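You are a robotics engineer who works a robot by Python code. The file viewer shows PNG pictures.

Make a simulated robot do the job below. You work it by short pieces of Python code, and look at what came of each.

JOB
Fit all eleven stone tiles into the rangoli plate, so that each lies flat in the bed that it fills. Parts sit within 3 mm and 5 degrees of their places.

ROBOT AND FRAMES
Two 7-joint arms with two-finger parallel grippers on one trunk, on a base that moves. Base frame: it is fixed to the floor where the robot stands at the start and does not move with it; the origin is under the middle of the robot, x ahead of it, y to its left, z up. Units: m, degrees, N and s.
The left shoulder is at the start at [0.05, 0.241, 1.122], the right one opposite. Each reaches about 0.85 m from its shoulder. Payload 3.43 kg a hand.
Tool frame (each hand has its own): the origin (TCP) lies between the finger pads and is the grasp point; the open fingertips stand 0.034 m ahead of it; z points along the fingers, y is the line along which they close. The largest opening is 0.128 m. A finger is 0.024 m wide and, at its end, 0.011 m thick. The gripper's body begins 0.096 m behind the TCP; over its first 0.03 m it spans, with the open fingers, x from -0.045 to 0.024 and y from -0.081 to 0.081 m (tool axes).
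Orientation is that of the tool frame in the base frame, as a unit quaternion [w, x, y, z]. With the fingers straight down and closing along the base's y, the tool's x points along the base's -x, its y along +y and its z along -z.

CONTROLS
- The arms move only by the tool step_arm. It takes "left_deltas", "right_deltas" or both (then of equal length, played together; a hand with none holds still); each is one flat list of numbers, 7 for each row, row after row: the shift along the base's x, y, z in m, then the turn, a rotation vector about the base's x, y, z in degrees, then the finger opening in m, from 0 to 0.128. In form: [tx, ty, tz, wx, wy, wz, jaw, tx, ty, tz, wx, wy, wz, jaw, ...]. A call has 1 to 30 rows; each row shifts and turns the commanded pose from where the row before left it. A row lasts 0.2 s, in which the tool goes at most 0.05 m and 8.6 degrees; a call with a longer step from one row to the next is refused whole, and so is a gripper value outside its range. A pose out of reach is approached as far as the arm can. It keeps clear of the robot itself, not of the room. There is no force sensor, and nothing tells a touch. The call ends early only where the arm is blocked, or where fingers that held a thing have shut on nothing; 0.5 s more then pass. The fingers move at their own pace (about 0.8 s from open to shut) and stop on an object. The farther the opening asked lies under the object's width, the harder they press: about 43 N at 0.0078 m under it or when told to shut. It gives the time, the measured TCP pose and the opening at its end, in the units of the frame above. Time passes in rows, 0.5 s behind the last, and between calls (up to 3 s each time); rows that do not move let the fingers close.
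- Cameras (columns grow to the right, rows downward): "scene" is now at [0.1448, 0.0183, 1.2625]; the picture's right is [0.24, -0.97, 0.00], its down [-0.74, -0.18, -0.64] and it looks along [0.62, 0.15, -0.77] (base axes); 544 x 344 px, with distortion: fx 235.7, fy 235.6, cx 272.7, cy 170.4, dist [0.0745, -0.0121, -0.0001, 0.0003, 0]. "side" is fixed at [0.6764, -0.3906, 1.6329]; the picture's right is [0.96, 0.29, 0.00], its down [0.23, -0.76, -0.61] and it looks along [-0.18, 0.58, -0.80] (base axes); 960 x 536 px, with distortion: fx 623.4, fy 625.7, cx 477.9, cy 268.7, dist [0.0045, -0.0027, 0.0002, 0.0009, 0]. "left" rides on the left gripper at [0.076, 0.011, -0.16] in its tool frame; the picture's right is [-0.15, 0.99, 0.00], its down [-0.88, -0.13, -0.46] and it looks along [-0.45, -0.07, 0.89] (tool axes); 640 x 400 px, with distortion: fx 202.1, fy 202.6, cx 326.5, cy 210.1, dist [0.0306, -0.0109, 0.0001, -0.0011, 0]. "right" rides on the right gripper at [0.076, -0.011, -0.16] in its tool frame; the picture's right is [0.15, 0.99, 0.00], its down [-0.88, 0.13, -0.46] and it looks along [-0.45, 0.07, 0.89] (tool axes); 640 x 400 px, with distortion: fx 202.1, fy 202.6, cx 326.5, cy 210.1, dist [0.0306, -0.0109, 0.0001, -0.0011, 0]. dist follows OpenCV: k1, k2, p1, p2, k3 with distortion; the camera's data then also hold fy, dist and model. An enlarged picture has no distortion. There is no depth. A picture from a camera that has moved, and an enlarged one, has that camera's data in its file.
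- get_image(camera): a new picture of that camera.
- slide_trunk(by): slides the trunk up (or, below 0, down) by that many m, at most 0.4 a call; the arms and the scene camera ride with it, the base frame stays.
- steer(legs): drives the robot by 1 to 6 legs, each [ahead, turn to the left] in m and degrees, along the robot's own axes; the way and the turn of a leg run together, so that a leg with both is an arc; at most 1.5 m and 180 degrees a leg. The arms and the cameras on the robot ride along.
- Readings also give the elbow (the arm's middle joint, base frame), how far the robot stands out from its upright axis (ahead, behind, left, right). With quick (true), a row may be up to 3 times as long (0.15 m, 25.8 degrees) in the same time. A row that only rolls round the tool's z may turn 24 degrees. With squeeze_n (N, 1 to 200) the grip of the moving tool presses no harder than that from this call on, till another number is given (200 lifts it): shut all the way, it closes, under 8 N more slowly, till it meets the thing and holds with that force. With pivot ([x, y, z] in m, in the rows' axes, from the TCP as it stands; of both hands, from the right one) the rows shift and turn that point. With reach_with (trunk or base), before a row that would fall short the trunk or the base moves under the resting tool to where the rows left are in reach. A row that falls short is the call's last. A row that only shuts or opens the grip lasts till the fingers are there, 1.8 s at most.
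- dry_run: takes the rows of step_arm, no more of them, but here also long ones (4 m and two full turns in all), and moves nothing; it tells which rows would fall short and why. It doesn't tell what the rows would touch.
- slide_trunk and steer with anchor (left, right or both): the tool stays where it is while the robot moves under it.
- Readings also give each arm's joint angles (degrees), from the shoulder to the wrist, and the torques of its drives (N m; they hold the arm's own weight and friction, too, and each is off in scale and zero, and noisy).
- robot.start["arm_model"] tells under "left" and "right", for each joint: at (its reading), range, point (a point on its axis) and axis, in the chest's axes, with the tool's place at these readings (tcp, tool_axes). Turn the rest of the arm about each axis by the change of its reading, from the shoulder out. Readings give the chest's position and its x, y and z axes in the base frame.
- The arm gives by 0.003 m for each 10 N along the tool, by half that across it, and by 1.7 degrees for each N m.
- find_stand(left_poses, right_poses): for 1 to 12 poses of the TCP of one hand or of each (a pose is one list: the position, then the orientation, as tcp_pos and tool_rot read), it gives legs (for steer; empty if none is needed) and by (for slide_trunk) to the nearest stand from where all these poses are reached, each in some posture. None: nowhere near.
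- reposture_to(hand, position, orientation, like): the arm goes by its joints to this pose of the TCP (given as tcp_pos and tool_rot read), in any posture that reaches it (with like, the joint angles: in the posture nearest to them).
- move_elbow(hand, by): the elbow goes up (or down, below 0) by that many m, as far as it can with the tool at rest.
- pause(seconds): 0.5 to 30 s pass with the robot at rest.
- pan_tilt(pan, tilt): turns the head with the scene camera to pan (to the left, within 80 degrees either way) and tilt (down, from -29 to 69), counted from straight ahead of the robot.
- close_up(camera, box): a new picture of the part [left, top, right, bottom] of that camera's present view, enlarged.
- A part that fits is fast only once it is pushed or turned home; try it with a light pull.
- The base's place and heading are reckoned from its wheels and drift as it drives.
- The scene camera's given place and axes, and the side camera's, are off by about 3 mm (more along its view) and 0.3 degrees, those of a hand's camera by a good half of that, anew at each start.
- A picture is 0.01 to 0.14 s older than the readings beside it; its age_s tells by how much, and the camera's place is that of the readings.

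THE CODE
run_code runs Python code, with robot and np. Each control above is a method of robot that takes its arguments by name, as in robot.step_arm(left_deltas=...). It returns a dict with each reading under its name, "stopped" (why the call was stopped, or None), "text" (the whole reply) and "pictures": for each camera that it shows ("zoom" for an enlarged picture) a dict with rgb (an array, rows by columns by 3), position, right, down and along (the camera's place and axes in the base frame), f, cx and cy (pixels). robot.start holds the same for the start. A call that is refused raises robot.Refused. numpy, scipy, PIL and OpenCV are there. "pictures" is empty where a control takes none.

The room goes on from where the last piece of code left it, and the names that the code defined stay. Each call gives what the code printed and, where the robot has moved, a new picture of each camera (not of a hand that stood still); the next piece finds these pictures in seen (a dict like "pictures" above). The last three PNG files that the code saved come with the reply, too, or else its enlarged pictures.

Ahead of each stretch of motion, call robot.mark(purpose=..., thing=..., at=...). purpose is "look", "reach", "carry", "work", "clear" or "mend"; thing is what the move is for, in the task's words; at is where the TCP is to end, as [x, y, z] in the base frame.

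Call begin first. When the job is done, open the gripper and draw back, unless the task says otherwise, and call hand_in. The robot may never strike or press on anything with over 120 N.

Request:
begin()

```text
The code runs in /workdir/runs/start0.
time: 0.0
left_tcp_pos: [0.412, 0.2453, 1.1076]
left_tool_rot: [0.0, 0.0, 1.0, 0.0]
left_opening: 0.1277
left_joint angles: [112.5, 48.7, -78.0, 99.4, 111.2, -115.2, 57.2]
left_joint torques: [11.76, -2.0, 3.19, -1.66, -0.04, 0.19, 0.04]
left_elbow: [0.2534, 0.4611, 1.2116]
right_tcp_pos: [0.3696, -0.0448, 1.0891]
right_tool_rot: [0.0, -0.001, 1.0, -0.001]
right_opening: 0.1283
right_joint angles: [102.8, 17.0, -66.4, 98.8, -72.2, 114.3, -91.8]
right_joint torques: [12.79, 1.25, 4.22, -1.49, 0.09, 0.05, 0.07]
right_elbow: [0.3419, -0.3131, 1.1941]
trunk travel left (down, up): [-0.293, 0.108]
robot x, y, heading: [-0.0024, 0.0012, 0.0]
stands out: [0.459, 0.28, 0.529, 0.377]
chest position: [0.0015, -0.0004, 1.1212]
chest axes: [[1.0, 0.0, 0.0], [0.0, 1.0, 0.0], [0.0, 0.0, 1.0]]
head pan, tilt: [13.7, 50.0]
at 0 s; pictures: scene, right, left, side
```

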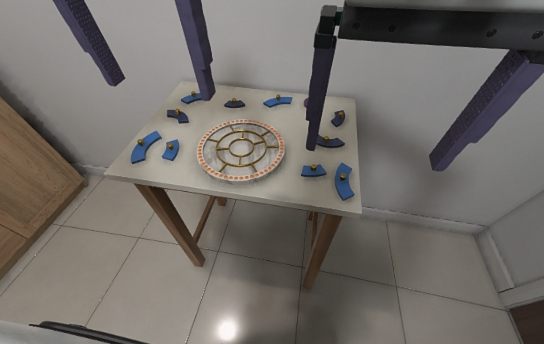

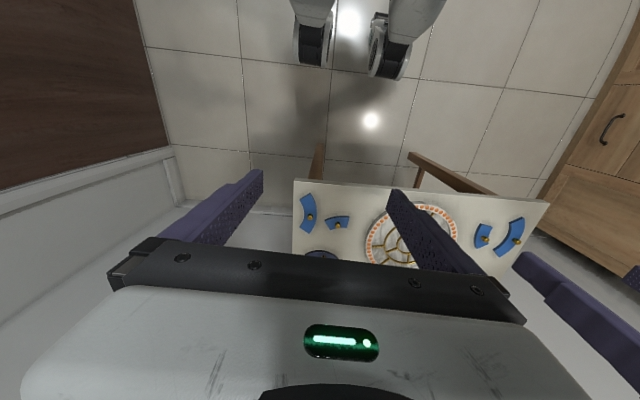

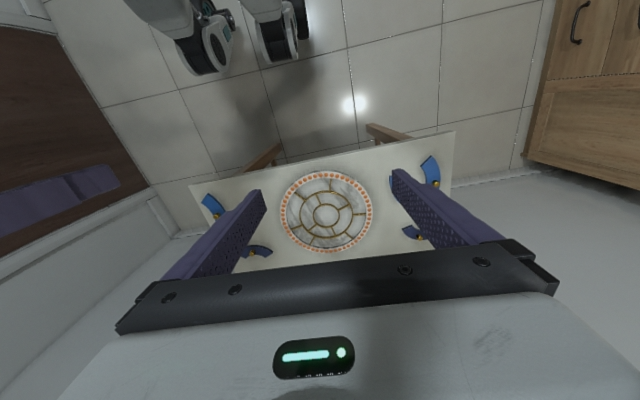

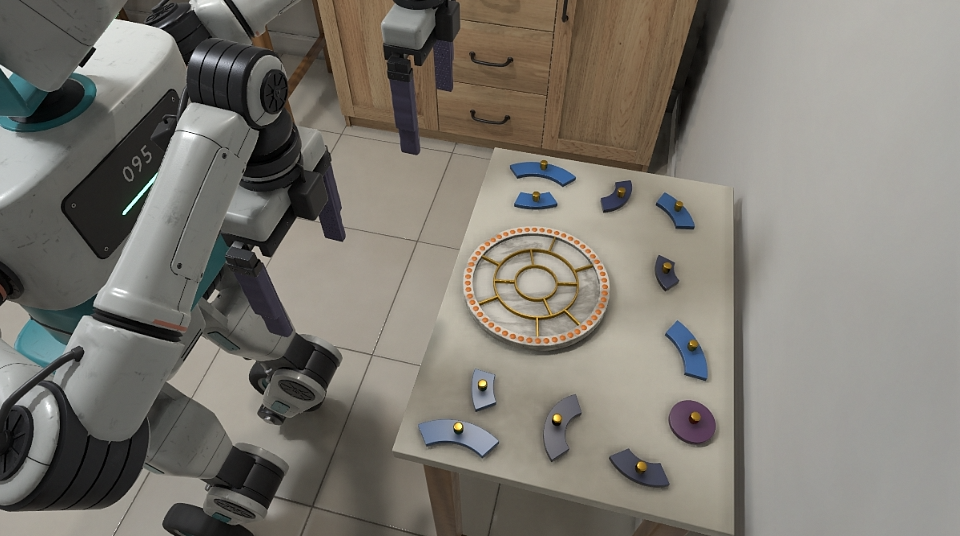

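```python
import cv2, os
from PIL import Image
print(robot.start.keys())
print(robot.start['text'] if 'text' in robot.start else '')
for k,v in robot.start['pictures'].items():
    print(k,{a:(b if a!='rgb' else b.shape) for a,b in v.items()})
print(robot.start['arm_model'])
z=robot.close_up(camera='side',box=[440,200,640,370])
print(z['text']); 
for k,v in z['pictures'].items():
    print(k,{a:(b if a!='rgb' else b.shape) for a,b in v.items()})
z2=robot.close_up(camera='side',box=[380,130,760,536])
```

```text
dict_keys(['stopped', 'text', 'time', 'left_tcp_pos', 'left_tool_rot', 'left_opening', 'left_joint angles', 'left_joint torques', 'left_elbow', 'right_tcp_pos', 'right_tool_rot', 'right_opening', 'right_joint angles', 'right_joint torques', 'right_elbow', 'trunk travel left (down, up)', 'robot x, y, heading', 'stands out', 'chest position', 'chest axes', 'head pan, tilt', 'pictures', 'arm_model'])
time: 0.0
left_tcp_pos: [0.412, 0.2453, 1.1076]
left_tool_rot: [0.0, 0.0, 1.0, 0.0]
left_opening: 0.1277
left_joint angles: [112.5, 48.7, -78.0, 99.4, 111.2, -115.2, 57.2]
left_joint torques: [11.76, -2.0, 3.19, -1.66, -0.04, 0.19, 0.04]
left_elbow: [0.2534, 0.4611, 1.2116]
right_tcp_pos: [0.3696, -0.0448, 1.0891]
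right_tool_rot: [0.0, -0.001, 1.0, -0.001]
right_opening: 0.1283
right_joint angles: [102.8, 17.0, -66.4, 98.8, -72.2, 114.3, -91.8]
right_joint torques: [12.79, 1.25, 4.22, -1.49, 0.09, 0.05, 0.07]
right_elbow: [0.3419, -0.3131, 1.1941]
trunk travel left (down, up): [-0.293, 0.108]
robot x, y, heading: [-0.0024, 0.0012, 0.0]
stands out: [0.459, 0.28, 0.529, 0.377]
chest position: [0.0015, -0.0004, 1.1212]
chest axes: [[1.0, 0.0, 0.0], [0.0, 1.0, 0.0], [0.0, 0.0, 1.0]]
head pan, tilt: [13.7, 50.0]
scene {'position': array([0.1448, 0.0183, 1.2625]), 'right': array([ 0.2375, -0.9714,  0.    ]), 'down': array([-0.7441, -0.1819, -0.6428]), 'along': array([ 0.6244,  0.1526, -0.766 ]), 'f': 235.7, 'cx': 272.7, 'cy': 170.4, 'fy': 235.6, 'dist': array([ 0.0745, -0.0121, -0.0001,  0.0003,  0.    ]), 'model': 'radial', 'age_s': 0.023, 'rgb': (344, 544, 3)}
right {'position': array([ 0.2937, -0.0534,  1.2499]), 'right': array([-1.459e-01,  9.893e-01,  8.000e-04]), 'down': array([0.8808, 0.1295, 0.4553]), 'along': array([ 0.4503,  0.0672, -0.8903]), 'f': 202.1, 'cx': 326.5, 'cy': 210.1, 'fy': 202.6, 'dist': array([ 0.0306, -0.0109,  0.0001, -0.0011,  0.    ]), 'model': 'radial', 'age_s': 0.026, 'rgb': (400, 640, 3)}
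left {'position': array([0.3373, 0.2572, 1.2676]), 'right': array([ 0.1437,  0.9896, -0.001 ]), 'down': array([ 0.8814, -0.1276,  0.4548]), 'along': array([ 0.4499, -0.0663, -0.8906]), 'f': 202.1, 'cx': 326.5, 'cy': 210.1, 'fy': 202.6, 'dist': array([ 0.0306, -0.0109,  0.0001, -0.0011,  0.    ]), 'model': 'radial', 'age_s': 0.018, 'rgb': (400, 640, 3)}
side {'position': array([ 0.6764, -0.3906,  1.6329]), 'right': array([0.9571, 0.2899, 0.    ]), 'down': array([ 0.2308, -0.762 , -0.6051]), 'along': array([-0.1754,  0.5791, -0.7961]), 'f': 623.4, 'cx': 477.9, 'cy': 268.7, 'fy': 625.7, 'dist': array([ 0.0045, -0.0027,  0.0002,  0.0009,  0.    ]), 'model': 'radial', 'age_s': 0.026, 'rgb': (536, 960, 3)}
{'left': {'at': [112.54, 48.72, -78.02, 99.41, 111.2, -115.17, 57.19], 'range': [[-66.0, 170.0], [-23.0, 147.0], [-147.0, 147.0], [2.0, 144.0], [-164.0, 164.0], [-115.0, 115.0], [-172.0, 172.0]], 'point': [[0.05, 0.1768, 0.0], [0.05, 0.2412, 0.0], [0.1067, 0.311, 0.0235], [0.2509, 0.4612, 0.0879], [0.3121, 0.401, 0.1353], [0.4124, 0.2461, 0.2222], [0.4124, 0.246, 0.1672]], 'axis': [[0.0, -1.0, 0.0], [-0.3833, 0.0, 0.9236], [-0.6093, -0.7515, -0.2529], [0.5191, -0.137, -0.8437], [-0.4917, 0.7595, -0.4258], [-0.8395, -0.5433, 0.0003], [-0.0001, 0.0007, 1.0]], 'slides': [False, False, False, False, False, False, False], 'tcp': [0.4124, 0.2459, -0.0138], 'tool_axes': [[-1.0, -0.0017, -0.0001], [-0.0017, 1.0, -0.0007], [0.0001, -0.0007, -1.0]]}, 'right': {'at': [102.8, 17.04, -66.37, 98.79, -72.22, 114.35, -91.77], 'range': [[-66.0, 170.0], [-23.0, 147.0], [-147.0, 147.0], [2.0, 144.0], [-164.0, 164.0], [-115.0, 115.0], [-172.0, 172.0]], 'point': [[0.05, -0.1767, 0.0], [0.05, -0.2411, 0.0], [0.1367, -0.2684, 0.0197], [0.3425, -0.3145, 0.0747], [0.3642, -0.2302, 0.1198], [0.37, -0.0445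, 0.204], [0.37, -0.0445, 0.149]], 'axis': [[0.0, -1.0, 0.0], [0.2215, 0.0, -0.9752], [0.9323, -0.2931, 0.2118], [-0.3175, -0.3832, 0.8674], [0.0286, 0.9104, 0.4127], [-0.9995, 0.0314, 0.0], [0.0, 0.0004, -1.0]], 'slides': [False, False, False, False, False, False, False], 'tcp': [0.37, -0.0444, -0.032], 'tool_axes': [[-1.0, 0.0005, 0.0], [0.0005, 1.0, 0.0004], [0.0, 0.0004, -1.0]]}}
3.17 times; it has an f, cx and cy of its own
zoom {'position': array([ 0.6764, -0.3906,  1.6329]), 'right': array([0.9571, 0.2899, 0.    ]), 'down': array([ 0.2308, -0.762 , -0.6051]), 'along': array([-0.1754,  0.5791, -0.7961]), 'f': 1978.8, 'cx': 283.1, 'cy': 217.1, 'age_s': 0.026, 'rgb': (538, 960, 3)}
at 0 s; pictures: 002_zoom.png, 003_zoom.png
```

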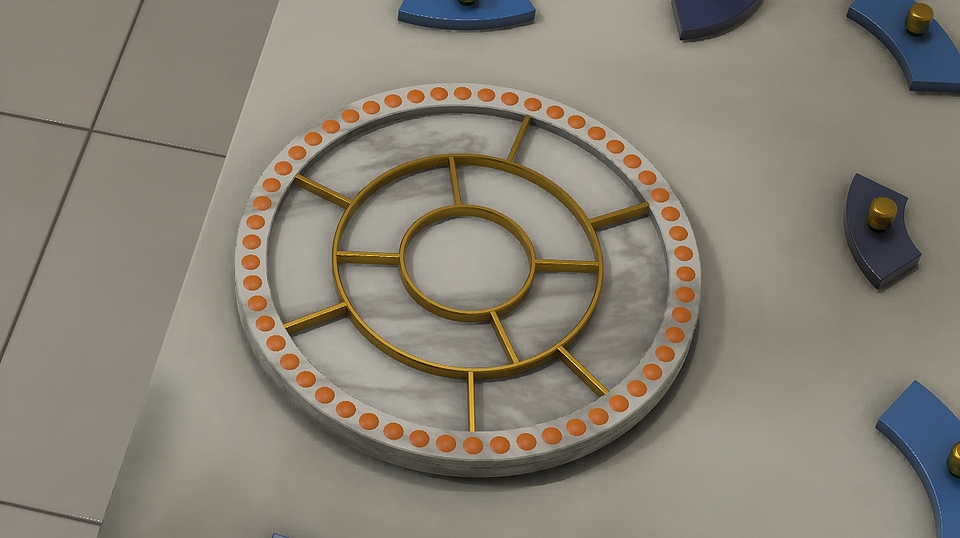

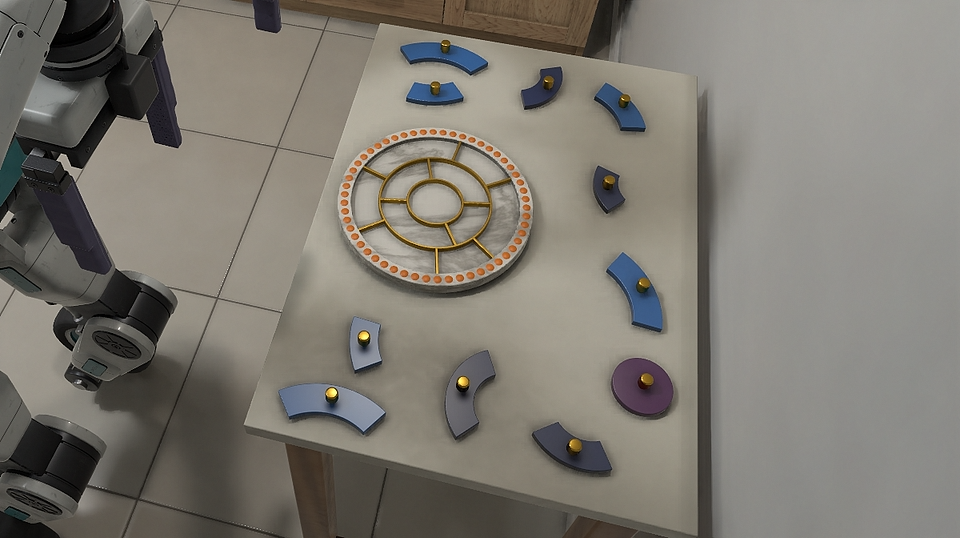

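```python
import pickle
def cu(cam,cx,cy,w):
    W,H={'side':(960,536),'scene':(544,344),'left':(640,400),'right':(640,400)}[cam]
    h=w*H/W
    b=[cx-w/2,cy-h/2,cx+w/2,cy+h/2]
    return robot.close_up(camera=cam,box=[float(x) for x in b])['pictures']['zoom']
def save(p,name):
    Image.fromarray(p['rgb'] if isinstance(p,dict) else p).save(name)
def ray(p,uv):
    uv=np.atleast_2d(np.array(uv,float))
    K=np.array([[p['f'],0,p['cx']],[0,p.get('fy',p['f']),p['cy']],[0,0,1]])
    if 'dist' in p:
        n=cv2.undistortPoints(uv.reshape(-1,1,2),K,np.array(p['dist'],float)).reshape(-1,2)
    else:
        n=(uv-[p['cx'],p['cy']])/[K[0,0],K[1,1]]
    d=n[:,:1]*p['right']+n[:,1:]*p['down']+p['along']
    return d/np.linalg.norm(d,axis=1,keepdims=True)
def onz(p,uv,z):
    d=ray(p,uv); t=(z-p['position'][2])/d[:,2]
    return p['position']+d*t[:,None]
def proj(p,X):
    X=np.atleast_2d(X)-p['position']
    c=np.stack([X@p['right'],X@p['down'],X@p['along']],1)
    x=c[:,0]/c[:,2];y=c[:,1]/c[:,2]
    if 'dist' in p:
        k1,k2,p1,p2,k3=p['dist'];r2=x*x+y*y
        s=1+k1*r2+k2*r2**2+k3*r2**3
        x,y=x*s+2*p1*x*y+p2*(r2+2*x*x),y*s+p1*(r2+2*y*y)+2*p2*x*y
    return np.stack([x*p['f']+p['cx'],y*p.get('fy',p['f'])+p['cy']],1)
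def tri(obs):
    A=np.zeros((3,3));b=np.zeros(3)
    for p,uv in obs:
        d=ray(p,uv)[0];M=np.eye(3)-np.outer(d,d);A+=M;b+=M@p['position']
    X=np.linalg.solve(A,b)
    return X,[np.linalg.norm(np.cross(X-p['position'],ray(p,uv)[0])) for p,uv in obs]
P={}
P['side_plate']=cu('side',537,287,230)
P['scene_plate']=cu('scene',241,150,115)
P['left_plate']=cu('left',326,212,145)
for k in P: save(P[k],k+'.png'); print(k,P[k]['rgb'].shape,P[k]['f'],P[k]['cx'],P[k]['cy'])
```

```text
side_plate (538, 960, 3) 2603.8 233.4 192.5
scene_plate (346, 544, 3) 1122.4 420.8 269.2
left_plate (397, 640, 3) 887.9 321.7 190.0
at 0 s; pictures: side_plate.png, scene_plate.png, left_plate.png
```

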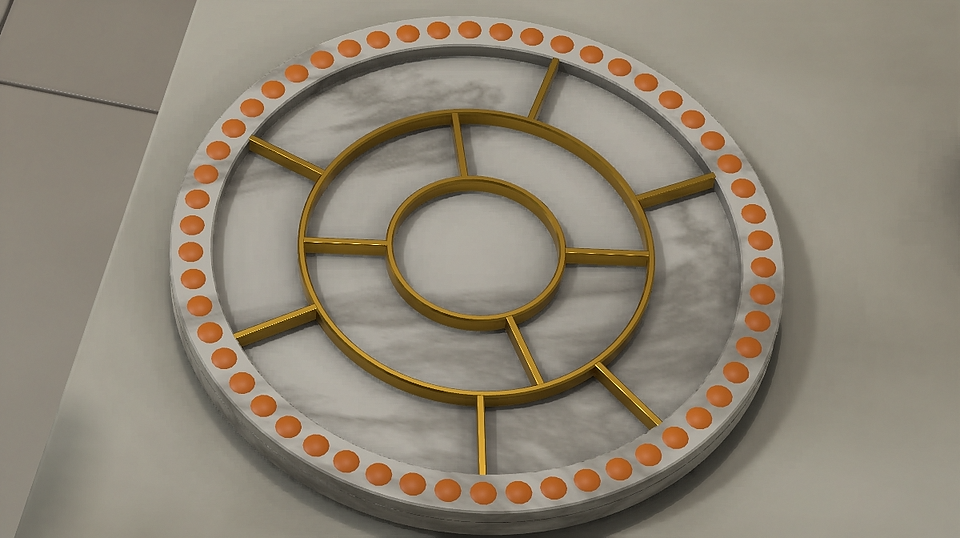

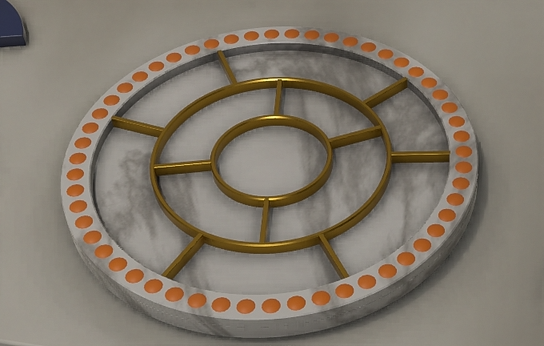

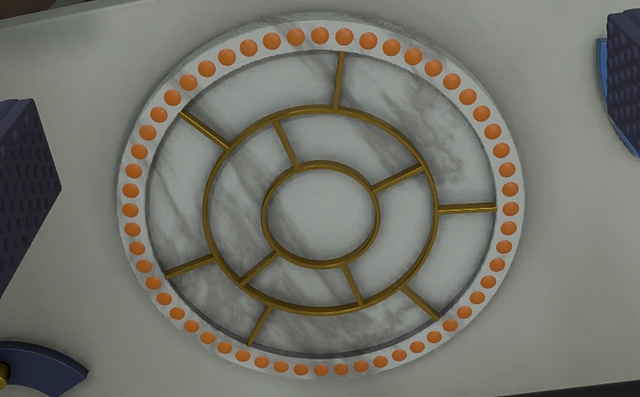

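```python
from scipy import ndimage as ndi
from scipy.optimize import least_squares
from scipy.spatial.transform import Rotation as Rot
def dots(p,minA=25):
    im=p['rgb'].astype(float)
    s=(im[...,0]-im[...,2])/(im.sum(2)/3+10)
    hsv=cv2.cvtColor(p['rgb'],cv2.COLOR_RGB2HSV)
    m=(hsv[...,0]<16)&(hsv[...,0]>3)&(s>0.45)&(im[...,0]>90)
    m=ndi.binary_fill_holes(m)
    l,n=ndi.label(m);out=[]
    for i in range(1,n+1):
        yy,xx=np.nonzero(l==i)
        if len(xx)<minA: continue
        if xx.min()==0 or yy.min()==0 or xx.max()==m.shape[1]-1 or yy.max()==m.shape[0]-1: continue
        C=np.cov(xx,yy);ev=np.linalg.eigvalsh(C)
        if len(xx)/(4*np.pi*np.sqrt(ev.prod()))<0.93 or ev[1]/ev[0]>7: continue
        out.append([xx.mean(),yy.mean(),len(xx)])
    return np.array(out)
P['right_plate']=cu('right',412,235,120)
D={}
for k in ['side_plate','scene_plate','left_plate','right_plate']:
    D[k]=dots(P[k]);print(k,len(D[k]))
def circ(xy):
    A=np.c_[2*xy,np.ones(len(xy))];s=np.linalg.lstsq(A,(xy**2).sum(1),rcond=None)[0]
    r=np.sqrt(s[2]+s[0]**2+s[1]**2);return s[:2],r,np.std(np.linalg.norm(xy-s[:2],axis=1)-r)
for z in [0.72,0.76,0.78,0.8,0.84]:
    for k in D:
        print(z,k,circ(onz(P[k],D[k][:,:2],z)[:,:2]))
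save(P['right_plate'],'r.png')
```

```text
side_plate 54
scene_plate 54
left_plate 54
right_plate 27
0.72 side_plate (array([0.58419324, 0.27621036]), np.float64(0.12378250745771435), np.float64(4.567682489934873e-05))
0.72 scene_plate (array([0.66264419, 0.25135417]), np.float64(0.13286240984705072), np.float64(0.00011660629160732424))
0.72 left_plate (array([0.63625956, 0.21193795]), np.float64(0.13337859548551514), np.float64(0.0001469303229412101))
0.72 right_plate (array([0.64397652, 0.27135284]), np.float64(0.1337708121137864), np.float64(0.0005920826982348374))
0.76 side_plate (array([0.58823341, 0.24699312]), np.float64(0.11835880245354097), np.float64(4.36754304465243e-05))
0.76 scene_plate (array([0.62446213, 0.23417045]), np.float64(0.12306610313021696), np.float64(0.00010800859268696288))
0.76 left_plate (array([0.61442175, 0.21524416]), np.float64(0.12363582006655936), np.float64(0.00013619764778115905))
0.76 right_plate (array([0.61753556, 0.24683857]), np.float64(0.12367299651734698), np.float64(0.0005473887787606055))
0.78 side_plate (array([0.59025349, 0.23238451]), np.float64(0.11564694995145625), np.float64(4.267473322012981e-05))
0.78 scene_plate (array([0.6053711 , 0.22557859]), np.float64(0.11816794977179959), np.float64(0.00010370974322678493))
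0.78 left_plate (array([0.60350285, 0.21689727]), np.float64(0.11876443235707956), np.float64(0.000130831310201128))
0.78 right_plate (array([0.60431509, 0.23458143]), np.float64(0.11862408871913183), np.float64(0.0005250418190235044))
0.8 side_plate (array([0.59227358, 0.21777589]), np.float64(0.11293509744936864), np.float64(4.1674035993717915e-05))
0.8 scene_plate (array([0.58628007, 0.21698673]), np.float64(0.11326979641338321), np.float64(9.941089376661374e-05))
0.8 left_plate (array([0.59258395, 0.21855037]), np.float64(0.11389304464760312), np.float64(0.00012546497262110222))
0.8 right_plate (array([0.59109461, 0.2223243 ]), np.float64(0.11357518092091379), np.float64(0.0005026948592863816))
0.84 side_plate (array([0.59631375, 0.18855865]), np.float64(0.10751139244519778), np.float64(3.967264154090949e-05))
0.84 scene_plate (array([0.54809801, 0.19980301]), np.float64(0.10347348969655089), np.float64(9.081319484625248e-05))
0.84 left_plate (array([0.57074614, 0.22185659]), np.float64(0.104150269228647), np.float64(0.00011473229746103535))
0.84 right_plate (array([0.56465366, 0.19781002]), np.float64(0.10347736532447718), np.float64(0.00045800093981214566))
at 0 s; pictures: r.png
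```

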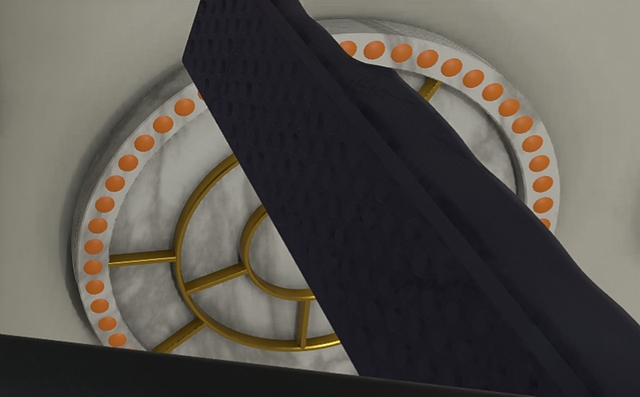

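```python
tp={'A':(543,172),'B':(535,199),'C':(617,195),'D':(676,211),'E':(666,272),'F':(688,350),'G':(692,421),'H':(640,468),'I':(561,427),'J':(484,389),'K':(458,436)}
for k,(u,v) in tp.items():
    P['side_'+k]=cu('side',u,v,160)
def crop(k,w=560):
    im=P[k]['rgb'];x=(im.shape[1]-w)//2;return im[:530,x:x+w]
ks=list(tp)
for i in range(3):
    ims=[crop('side_'+k) for k in ks[4*i:4*i+4]]
    while len(ims)<4: ims.append(ims[0]*0)
    save(np.vstack([np.hstack(ims[:2]),np.hstack(ims[2:])]),f't{i}.png')
for k in ks: print(k,P['side_'+k]['rgb'].shape,onz(robot.start['pictures']['side'],tp[k],0.79).round(3))
```

```text
A (538, 960, 3) [[0.543 0.482 0.79 ]]
B (538, 960, 3) [[0.545 0.408 0.79 ]]
C (538, 960, 3) [[0.689 0.462 0.79 ]]
D (538, 960, 3) [[0.798 0.453 0.79 ]]
E (538, 960, 3) [[0.797 0.308 0.79 ]]
F (538, 960, 3) [[0.847 0.166 0.79 ]]
G (538, 960, 3) [[0.863 0.05  0.79 ]]
H (538, 960, 3) [[ 0.801 -0.039  0.79 ]]
I (538, 960, 3) [[ 0.686 -0.013  0.79 ]]
J (538, 960, 3) [[0.564 0.012 0.79 ]]
K (538, 960, 3) [[ 0.549 -0.068  0.79 ]]
at 0 s; pictures: t0.png, t1.png, t2.png
```

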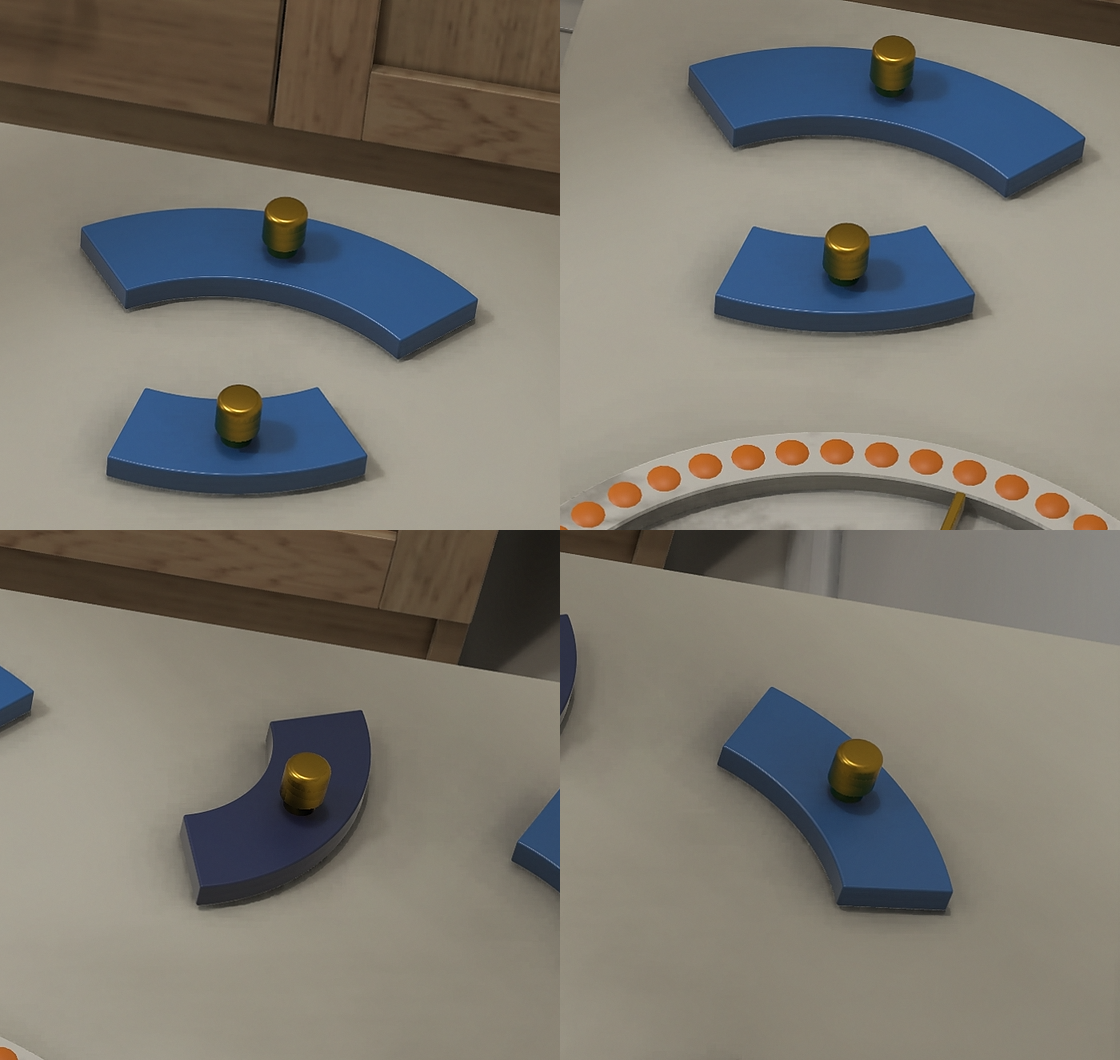

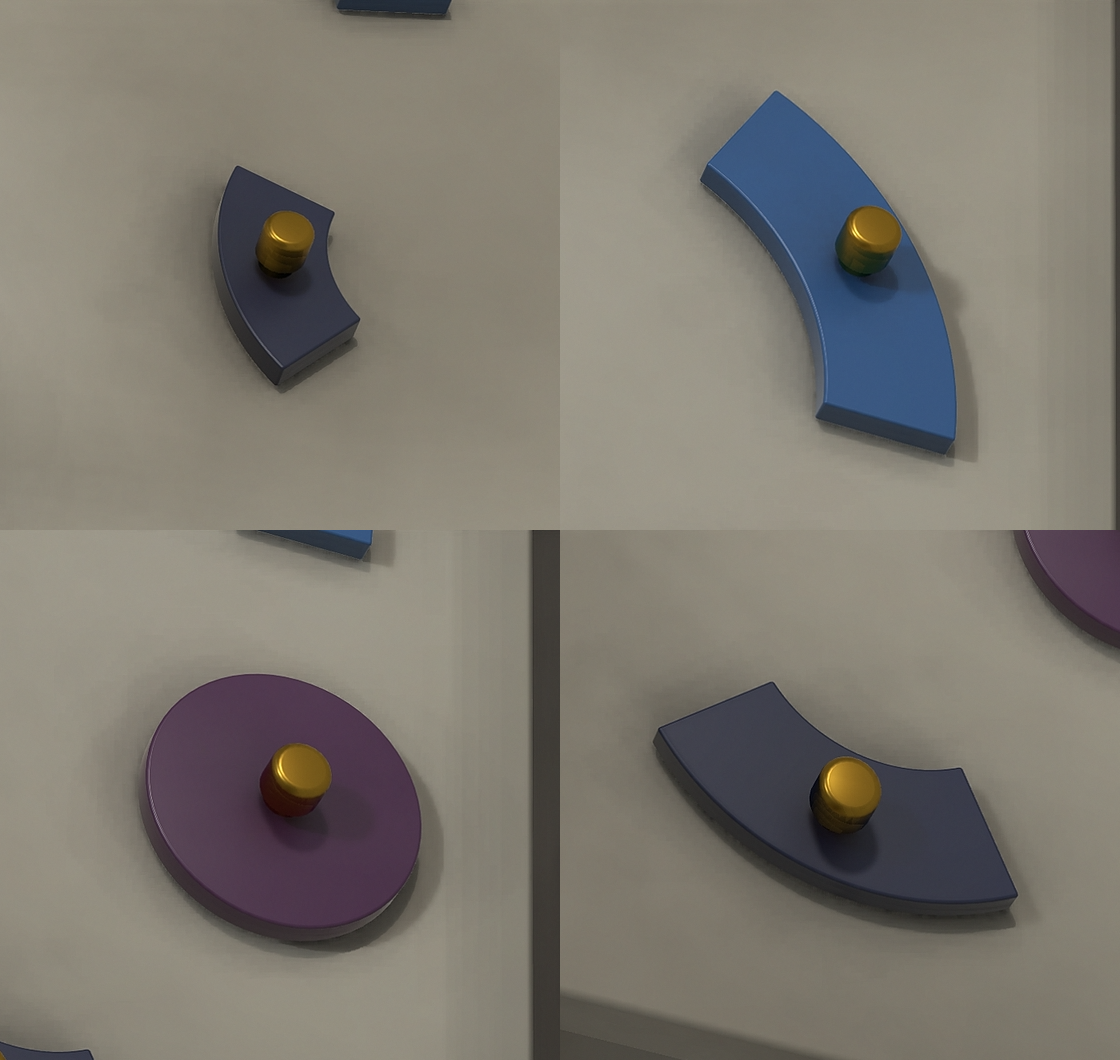

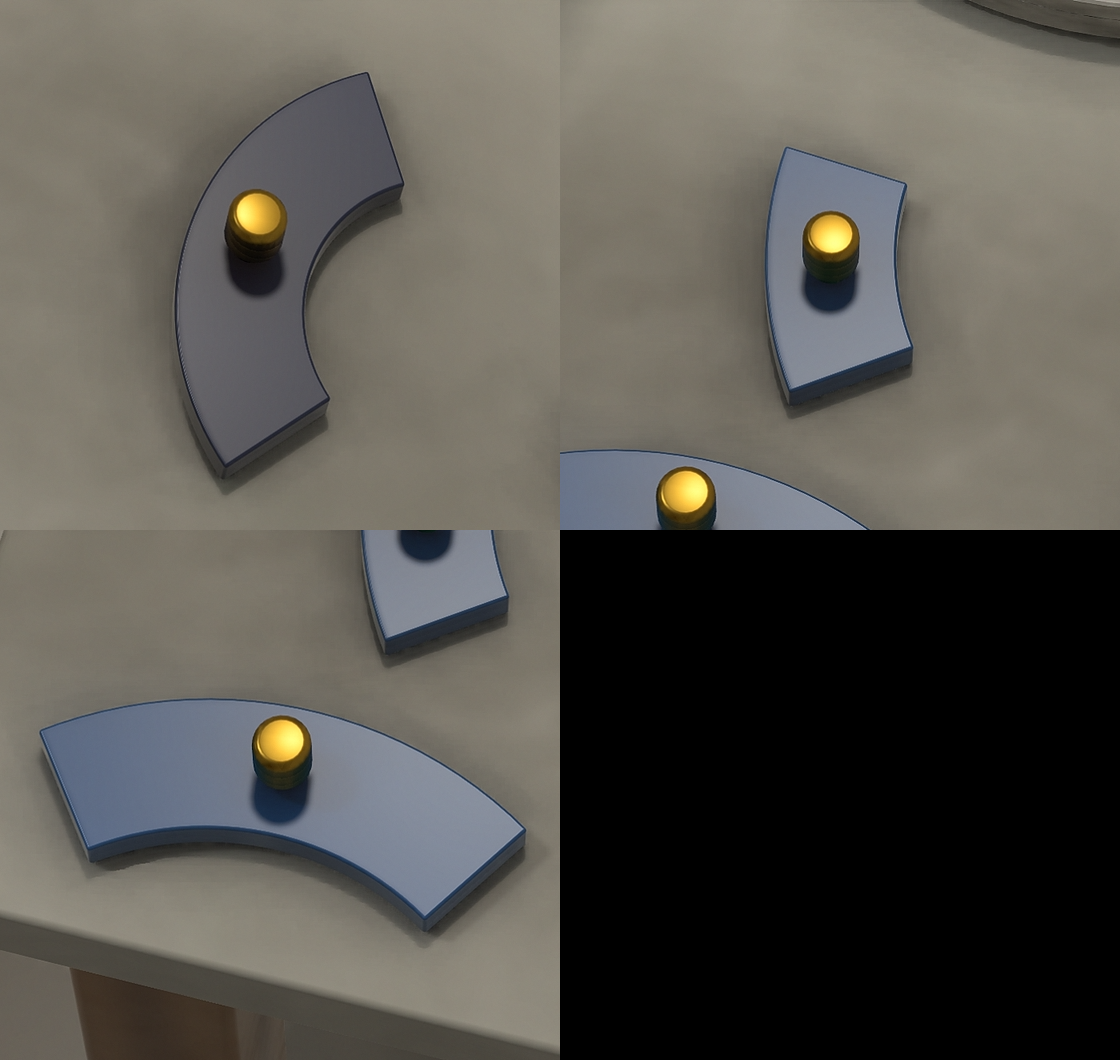

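```python
raw={'A':(0,0,[(81,229),(477,299),(126,292),(400,341)],(286,209)),
'B':(1,0,[(716,295),(974,295),(753,227),(926,226)],(847,236)),
'C':(0,1,[(362,710),(199,887),(271,722),(184,815)],(308,767)),
'D':(1,1,[(772,687),(952,891),(723,747),(842,887)],(859,753)),
'E':(0,0,[(237,166),(282,368),(334,212),(360,319)],(291,227)),
'F':(1,0,[(777,91),(955,438),(708,163),(823,403)],(874,228)),
'G':(0,1,None,(302,769)),
'H':(1,1,[(659,728),(1018,896),(773,682),(962,768)],(850,783)),
'I':(0,0,[(367,72),(225,466),(404,183),(329,399)],(258,214)),
'J':(1,0,[(786,147),(790,390),(907,184),(912,347)],(831,235)),
'K':(0,1,[(40,731),(525,829),(89,849),(425,917)],(281,741))}
CS={};KS={}
for k,(c,r,cs,kn) in raw.items():
    off=np.array([200-560*c,-530*r])
    KS[k]=np.array(kn)+off
    if cs is None: continue
    CS[k]=np.array(cs)+off
    X=onz(P['side_'+k],CS[k],0.787)[:,:2]
    d1=X[0]-X[2];d2=X[1]-X[3]
    ang=np.degrees(np.arccos(d1@d2/np.linalg.norm(d1)/np.linalg.norm(d2)))
    print(k,'ang %.1f'%ang,'w',(np.linalg.norm(d1)*1e3).round(1),(np.linalg.norm(d2)*1e3).round(1),'chords',(np.linalg.norm(X[0]-X[1])*1e3).round(1),(np.linalg.norm(X[2]-X[3])*1e3).round(1))
def ortho(p,c,z,half,res):
    n=int(2*half/res);a=(np.arange(n)-(n-1)/2)*res
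    # up = +x, left = +y
    X=c[0]-a[:,None]+0*a[None,:];Y=c[1]-a[None,:]+0*a[:,None]
    uv=proj(p,np.c_[X.ravel(),Y.ravel(),np.full(n*n,z)]).astype(np.float32).reshape(n,n,2)
    return cv2.remap(p['rgb'],uv[...,0],uv[...,1],cv2.INTER_CUBIC)
save(ortho(P['side_plate'],[0.59227,0.21778],0.8,0.125,0.00025),'o1.png')
save(ortho(P['left_plate'],[0.59258,0.21855],0.8,0.125,0.00025),'o2.png')
P['scene_AB']=cu('scene',158,147,90);P['scene_JK']=cu('scene',330,178,90);P['scene_EF']=cu('scene',258,102,90);P['scene_CD']=cu('scene',185,107,90)
save(np.vstack([np.hstack([P['scene_AB']['rgb'][:340],P['scene_JK']['rgb'][:340]]),np.hstack([P['scene_EF']['rgb'][:340],P['scene_CD']['rgb'][:340]])]),'o3.png')
```

```text
A ang 79.3 w 31.9 32.2 chords 129.5 88.6
B ang 46.9 w 31.7 32.1 chords 79.6 54.2
C ang 98.4 w 30.1 30.2 chords 97.6 51.9
D ang 55.2 w 32.3 32.6 chords 92.7 62.6
E ang 68.2 w 29.9 30.0 chords 71.4 37.8
F ang 62.3 w 31.7 32.5 chords 105.5 72.2
H ang 82.8 w 30.0 30.2 chords 85.0 45.2
I ang 110.2 w 29.9 29.9 chords 107.5 58.4
J ang 39.6 w 32.2 31.9 chords 66.1 44.3
K ang 72.4 w 32.0 31.7 chords 117.8 80.2
at 0 s; pictures: o1.png, o2.png, o3.png
```

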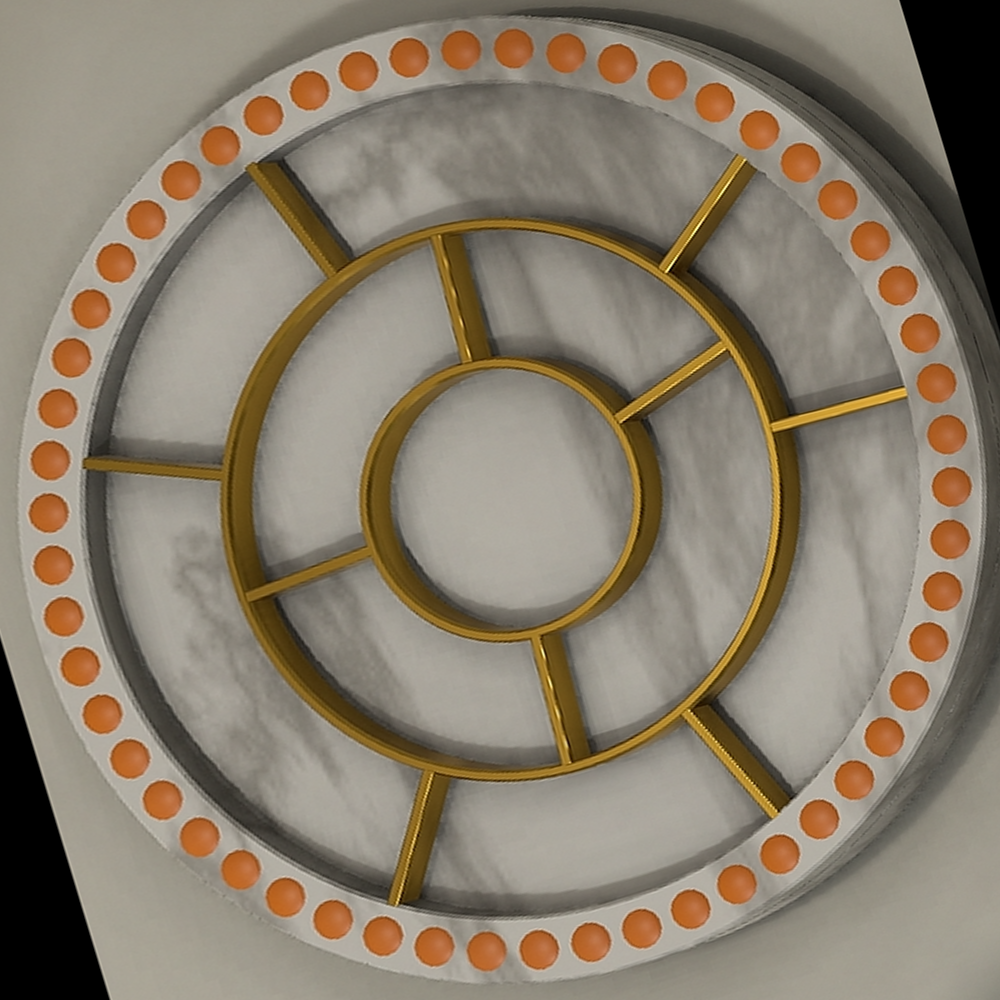

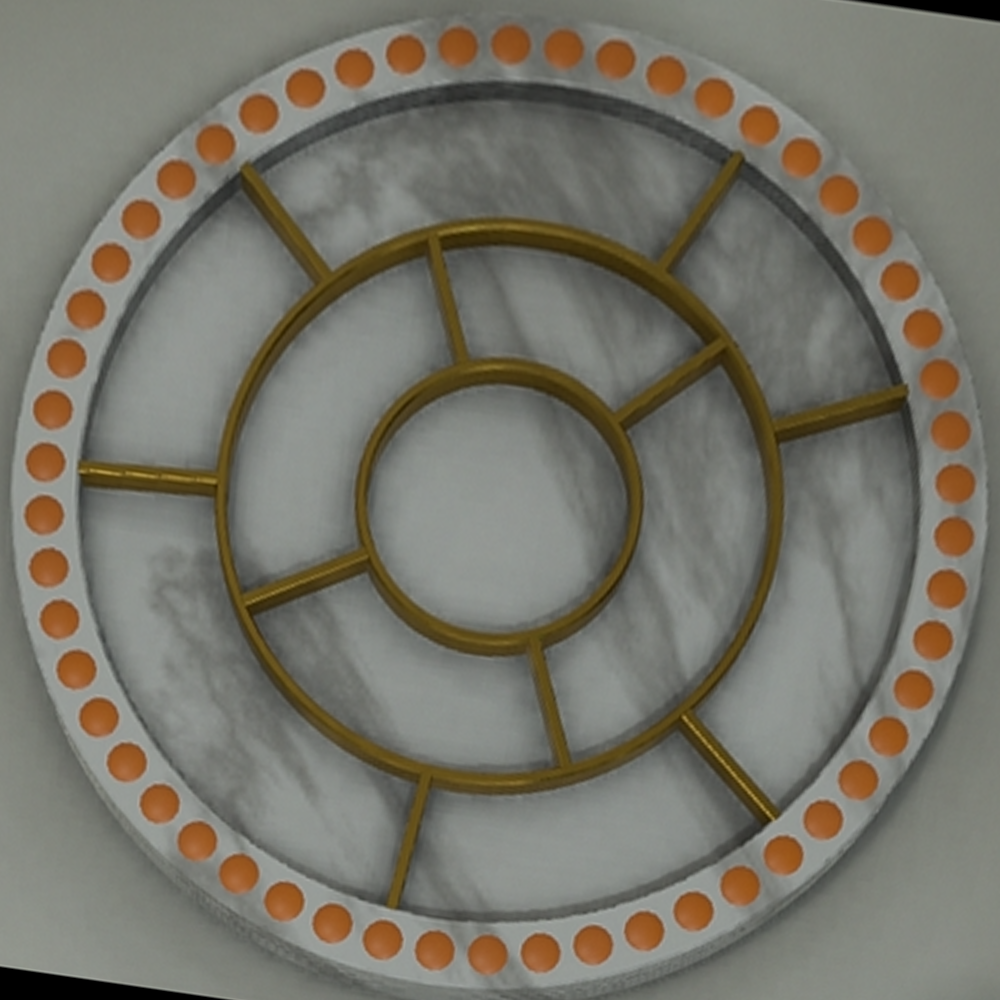

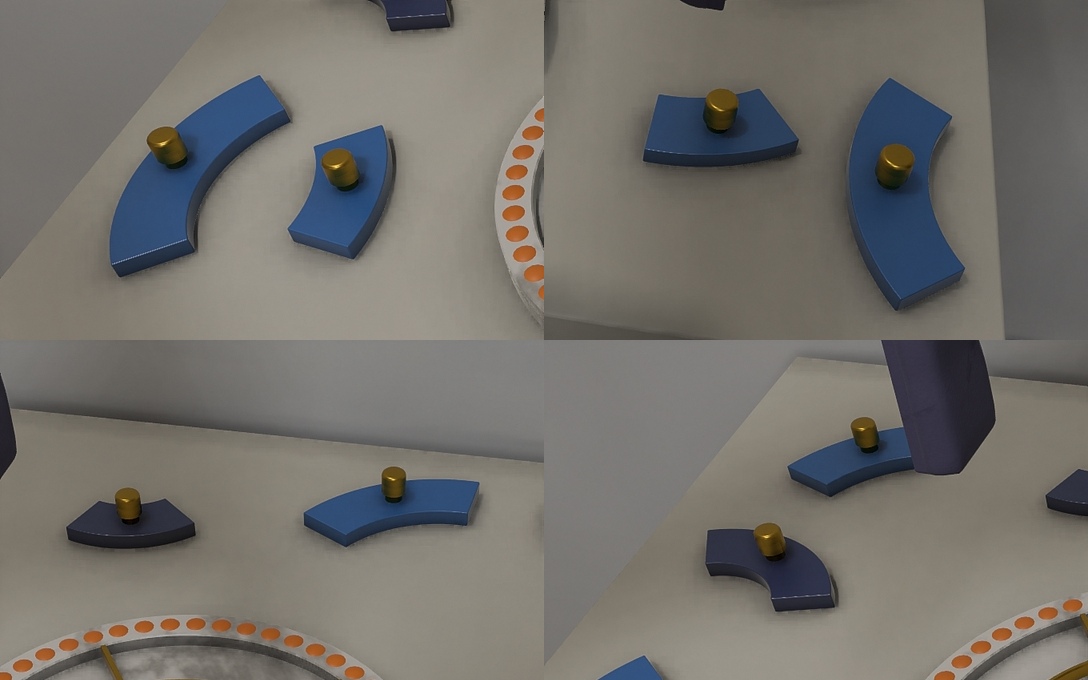

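```python
S=robot.start['pictures']
print('table corners side',onz(S['side'],[(393,451),(495,148),(733,187),(733,533)],0.779).round(3))
print('table corners scene',onz(S['scene'],[(361,212),(104,174),(181,82),(355,98)],0.779).round(3))
print('leg feet scene',onz(S['scene'],[(200,267),(307,289),(222,206)],0).round(3))
print('wall foot scene',onz(S['scene'],[(362,219),(420,226),(475,233),(100,175)],0).round(3))
print('wheels left cam',onz(S['left'],[(205,73),(282,60)],0.07).round(3))
print('wheels right cam',onz(S['right'],[(311,66),(390,78)],0.07).round(3))
for k,pk,uv in [('A','scene_AB',(163,134)),('B','scene_AB',(338,157)),('J','scene_JK',(721-544,98)),('K','scene_JK',(898-544,154)),('E','scene_EF',(127,493-340)),('F','scene_EF',(394,471-340)),('C','scene_CD',(767-544,528-340)),('D','scene_CD',(862-544,422-340))]:
    print(k,tri([(P['side_'+k],KS[k]),(P[pk],uv)]))
print(tri([(P['side_J'],CS['J'][0]),(P['scene_JK'],(644-544,148))]))
print(tri([(P['side_A'],CS['A'][0]),(P['scene_AB'],(112,264))]))
save(cu('side',330,420,400),'a.png');save(cu('scene',255,215,260),'b.png');save(cu('left',300,110,340),'c.png')
```

```text
table corners side [[ 0.467 -0.112  0.779]
 [ 0.433  0.532  0.779]
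 [ 0.897  0.558  0.779]
 [ 0.93  -0.085  0.779]]
table corners scene [[ 0.466 -0.113  0.779]
 [ 0.425  0.532  0.779]
 [ 0.882  0.557  0.779]
 [ 0.933 -0.089  0.779]]
leg feet scene [[ 0.456  0.479  0.   ]
 [ 0.483 -0.07   0.   ]
 [ 0.82   0.506  0.   ]]
wall foot scene [[ 0.935 -0.33   0.   ]
 [ 0.971 -0.643  0.   ]
 [ 1.001 -0.917  0.   ]
 [ 0.862  1.377  0.   ]]
wheels left cam [[ 0.116 -0.31   0.07 ]
 [ 0.117  0.074  0.07 ]]
wheels right cam [[ 0.14  -0.149  0.07 ]
 [ 0.132  0.237  0.07 ]]
A (array([0.54025901, 0.49756619, 0.80051869]), [np.float64(0.00019447102291812453), np.float64(0.0001944710229181017)])
B (array([0.54564747, 0.4105481 , 0.80108804]), [np.float64(0.0008419071216658042), np.float64(0.0008419071216657387)])
J (array([0.56057818, 0.01184883, 0.80353981]), [np.float64(0.0013931324624841912), np.float64(0.001393132462484112)])
K (array([ 0.5466482 , -0.06238457,  0.80471833]), [np.float64(0.001955963836445794), np.float64(0.001955963836445792)])
E (array([0.79616891, 0.31275813, 0.8022696 ]), [np.float64(0.0004874231567356499), np.float64(0.00048742315673555114)])
F (array([0.85084227, 0.17144955, 0.80362117]), [np.float64(0.0002905002274565326), np.float64(0.00029050022745655697)])
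C (array([0.69480984, 0.46674466, 0.80151553]), [np.float64(0.0001632370037742746), np.float64(0.00016323700377388615)])
D (array([0.80005334, 0.46268312, 0.80163577]), [np.float64(0.0002261367582001832), np.float64(0.0002261367582000951)])
(array([0.54014324, 0.04026858, 0.78616979]), [np.float64(0.001675429417815017), np.float64(0.0016754294178149755)])
(array([0.47524088, 0.48943909, 0.78169517]), [np.float64(6.667353998757067e-05), np.float64(6.66735399874304e-05)])
at 0 s; pictures: a.png, b.png, c.png
```

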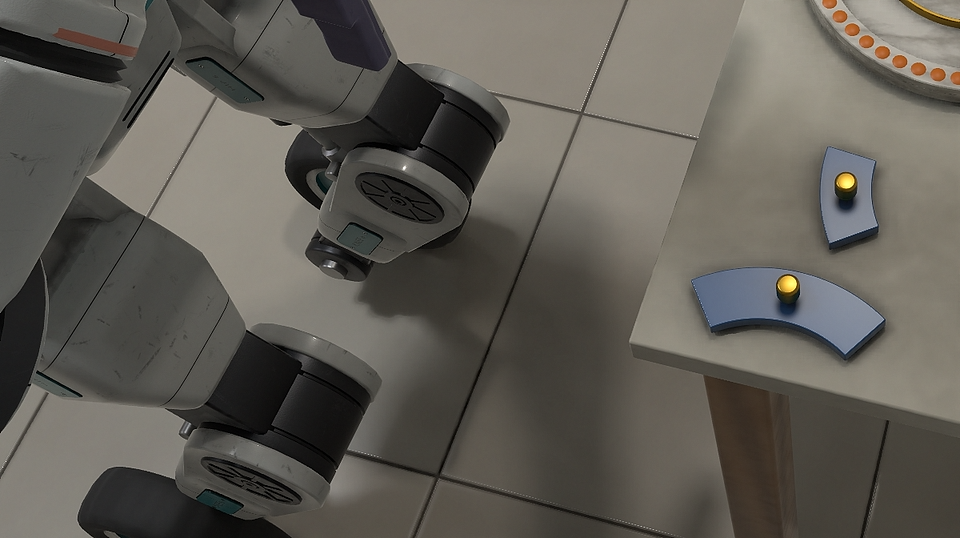

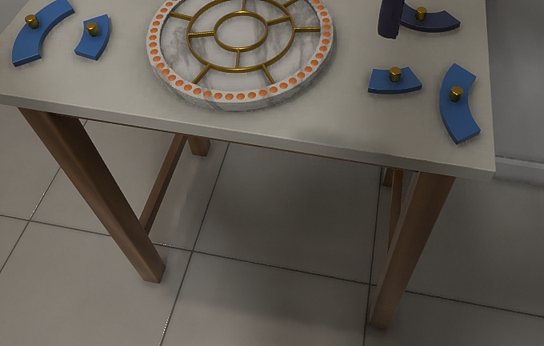

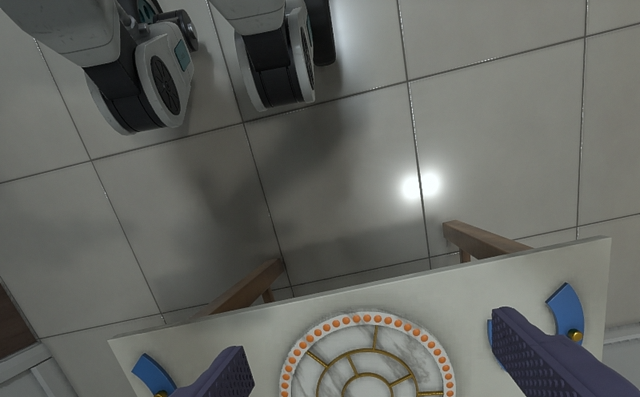

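```python
def Rtool(yaw):
    return Rot.from_euler('z',yaw,degrees=True)*Rot.from_quat([0,1,0,0])
def qt(R):
    q=R.as_quat();return [float(q[3]),float(q[0]),float(q[1]),float(q[2])]
def Rq(q): return Rot.from_quat([q[1],q[2],q[3],q[0]])
KN={k:onz(P['side_'+k],KS[k],0.803)[0] for k in KS}
TA={}
for k in CS:
    X=onz(P['side_'+k],CS[k],0.784)[:,:2]
    d=X[0]-X[1];n=np.array([-d[1],d[0]]);n*=np.sign(n@(X[0]+X[1]-X[2]-X[3]));TA[k]=np.degrees(np.arctan2(n[1],n[0]))
BA={'B':60.9,'A':125.1,'D':193.3,'F':253.1,'J':304.9,'K':0.85,'C':62.3,'H':152.6,'I':249.3,'E':339.0}
wrap=lambda a:(a+180)%360-180
for k in KN: print(k,KN[k].round(4),round(TA.get(k,0),1),BA.get(k),round(wrap(BA.get(k,0)-TA.get(k,0)),1))
def bedxy(k):
    if k=='G': return np.array([0.592,0.218])
    r=0.052 if k in 'CHIE' else 0.0875;a=np.radians(BA[k]);return np.array([0.592+r*np.cos(a),0.218+r*np.sin(a)])
L=[[*KN[k][:2],0.822]+qt(Rtool(0)) for k in 'ABCDE']+[[*bedxy(k),0.835]+qt(Rtool(0)) for k in 'ABCDE']
R_=[[*KN[k][:2],0.822]+qt(Rtool(0)) for k in 'FGHIJK']+[[*bedxy(k),0.835]+qt(Rtool(0)) for k in 'FGHIJK']
L=[[float(x) for x in l] for l in L];R_=[[float(x) for x in l] for l in R_]
print(robot.find_stand(left_poses=L,right_poses=R_)['text'])
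save(cu('side',200,200,400),'a.png')
```

```text
A [0.5406 0.4952 0.803 ] 92.5 125.1 32.6
B [0.5459 0.4099 0.803 ] -73.1 60.9 134.0
C [0.6948 0.465  0.803 ] -21.9 62.3 84.2
D [0.7998 0.461  0.803 ] 41.4 193.3 151.9
E [0.7962 0.3128 0.803 ] -163.2 339.0 142.2
F [0.8511 0.1722 0.803 ] 30.4 253.1 -137.3
G [0.8643 0.0525 0.803 ] 0 None 0
H [ 0.8009 -0.0406  0.803 ] -100.2 152.6 -107.2
I [ 0.6776 -0.0071  0.803 ] 173.8 249.3 75.5
J [0.561  0.0135 0.803 ] -162.1 304.9 107.0
K [ 0.5472 -0.0598  0.803 ] 94.9 0.85 -94.1
legs: None
by: None
at 0 s; pictures: scene, side, a.png
```

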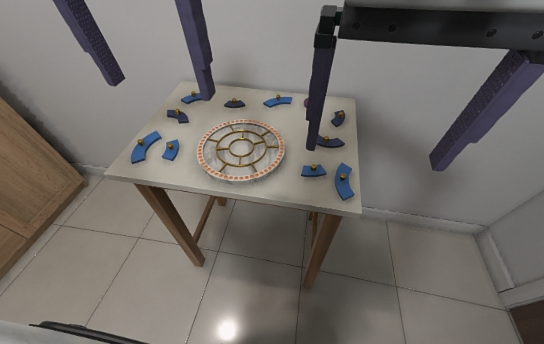

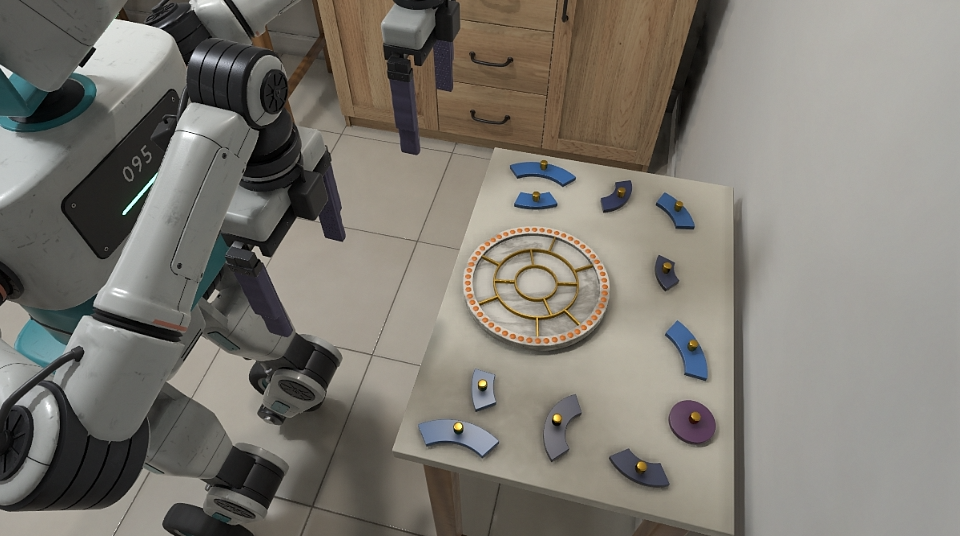

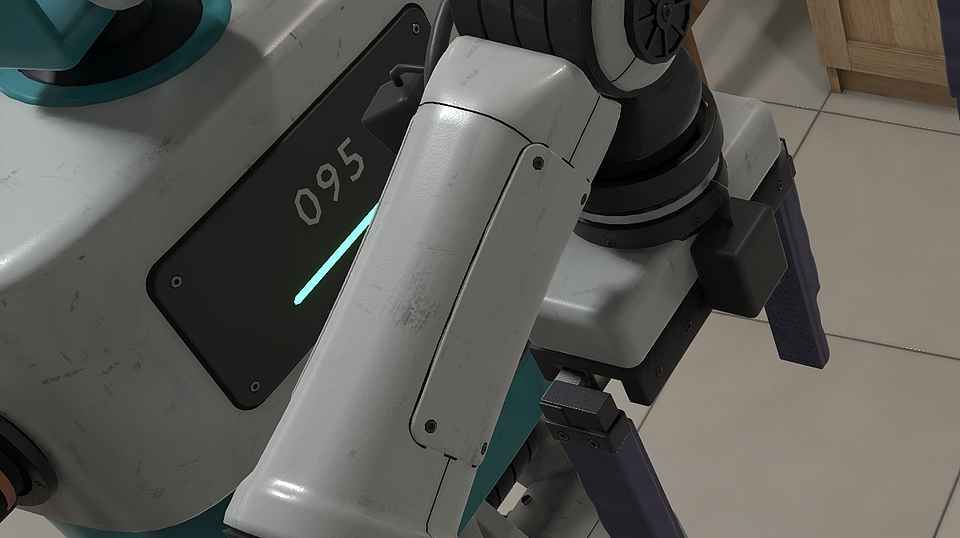

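```python
AM=robot.start['arm_model']
def rotm(a,t):
    a=np.array(a)/np.linalg.norm(a);K=np.array([[0,-a[2],a[1]],[a[2],0,-a[0]],[-a[1],a[0],0]])
    return np.eye(3)+np.sin(t)*K+(1-np.cos(t))*K@K
def fk(h,q,pts=False):
    m=AM[h];R=np.eye(3);t=np.zeros(3);ps=[];ax=[]
    for i in range(7):
        p=np.array(m['point'][i]);ps.append(R@p+t);ax.append(R@np.array(m['axis'][i]))
        Ri=rotm(m['axis'][i],np.radians(q[i]-m['at'][i]))
        t=t+R@(p-Ri@p);R=R@Ri
    T=R@np.array(m['tcp'])+t;Rt=R@np.array(m['tool_axes']).T
    return (T,Rt,np.array(ps),np.array(ax)) if pts else (T,Rt)
for h in AM:
    q=np.array(AM[h]['at'])
    for e in [2,10,20,30,60,100,144]:
        q[3]=e;_,_,ps,_=fk(h,q,True);print(h,e,np.linalg.norm(ps[5]-ps[1]).round(3))
def ps_(xy,z,yaw): return [float(xy[0]),float(xy[1]),z]+qt(Rtool(yaw))
import time
for name,kw in [('G',dict(right_poses=[ps_(KN['G'],0.822,0)])),('FGH',dict(right_poses=[ps_(KN[k],0.822,0) for k in 'FGH'])),('DE',dict(left_poses=[ps_(KN[k],0.822,0) for k in 'DE'])),('tiles',dict(left_poses=L[:5],right_poses=R_[:6])),('L',dict(left_poses=L)),('R',dict(right_poses=R_))]:
    t=time.time();print(name,robot.find_stand(**kw)['text'],time.time()-t)
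```

```text
left 2 0.611
left 10 0.611
left 20 0.608
left 30 0.6
left 60 0.548
left 100 0.423
left 144 0.227
right 2 0.611
right 10 0.611
right 20 0.608
right 30 0.6
right 60 0.548
right 100 0.423
right 144 0.227
G legs: [[0.0, 33.7], [0.2704, 0.0], [0.0, -3.7]]
by: 0.0 0.3470442295074463
FGH legs: [[0.0, 45.0], [0.3182, 0.0], [0.0, -15.0]]
by: 0.0 0.28490161895751953
DE legs: [[0.0, 33.7], [0.2704, 0.0], [0.0, -48.7]]
by: 0.0 0.33527231216430664
tiles legs: None
by: None 0.27375340461730957
L legs: [[0.0, 33.7], [0.2704, 0.0], [0.0, -48.7]]
by: 0.1 0.3256103992462158
R legs: [[0.0, 45.0], [0.3182, 0.0], [0.0, -15.0]]
by: 0.1 0.33891940116882324
at 0 s; pictures: scene, side
```

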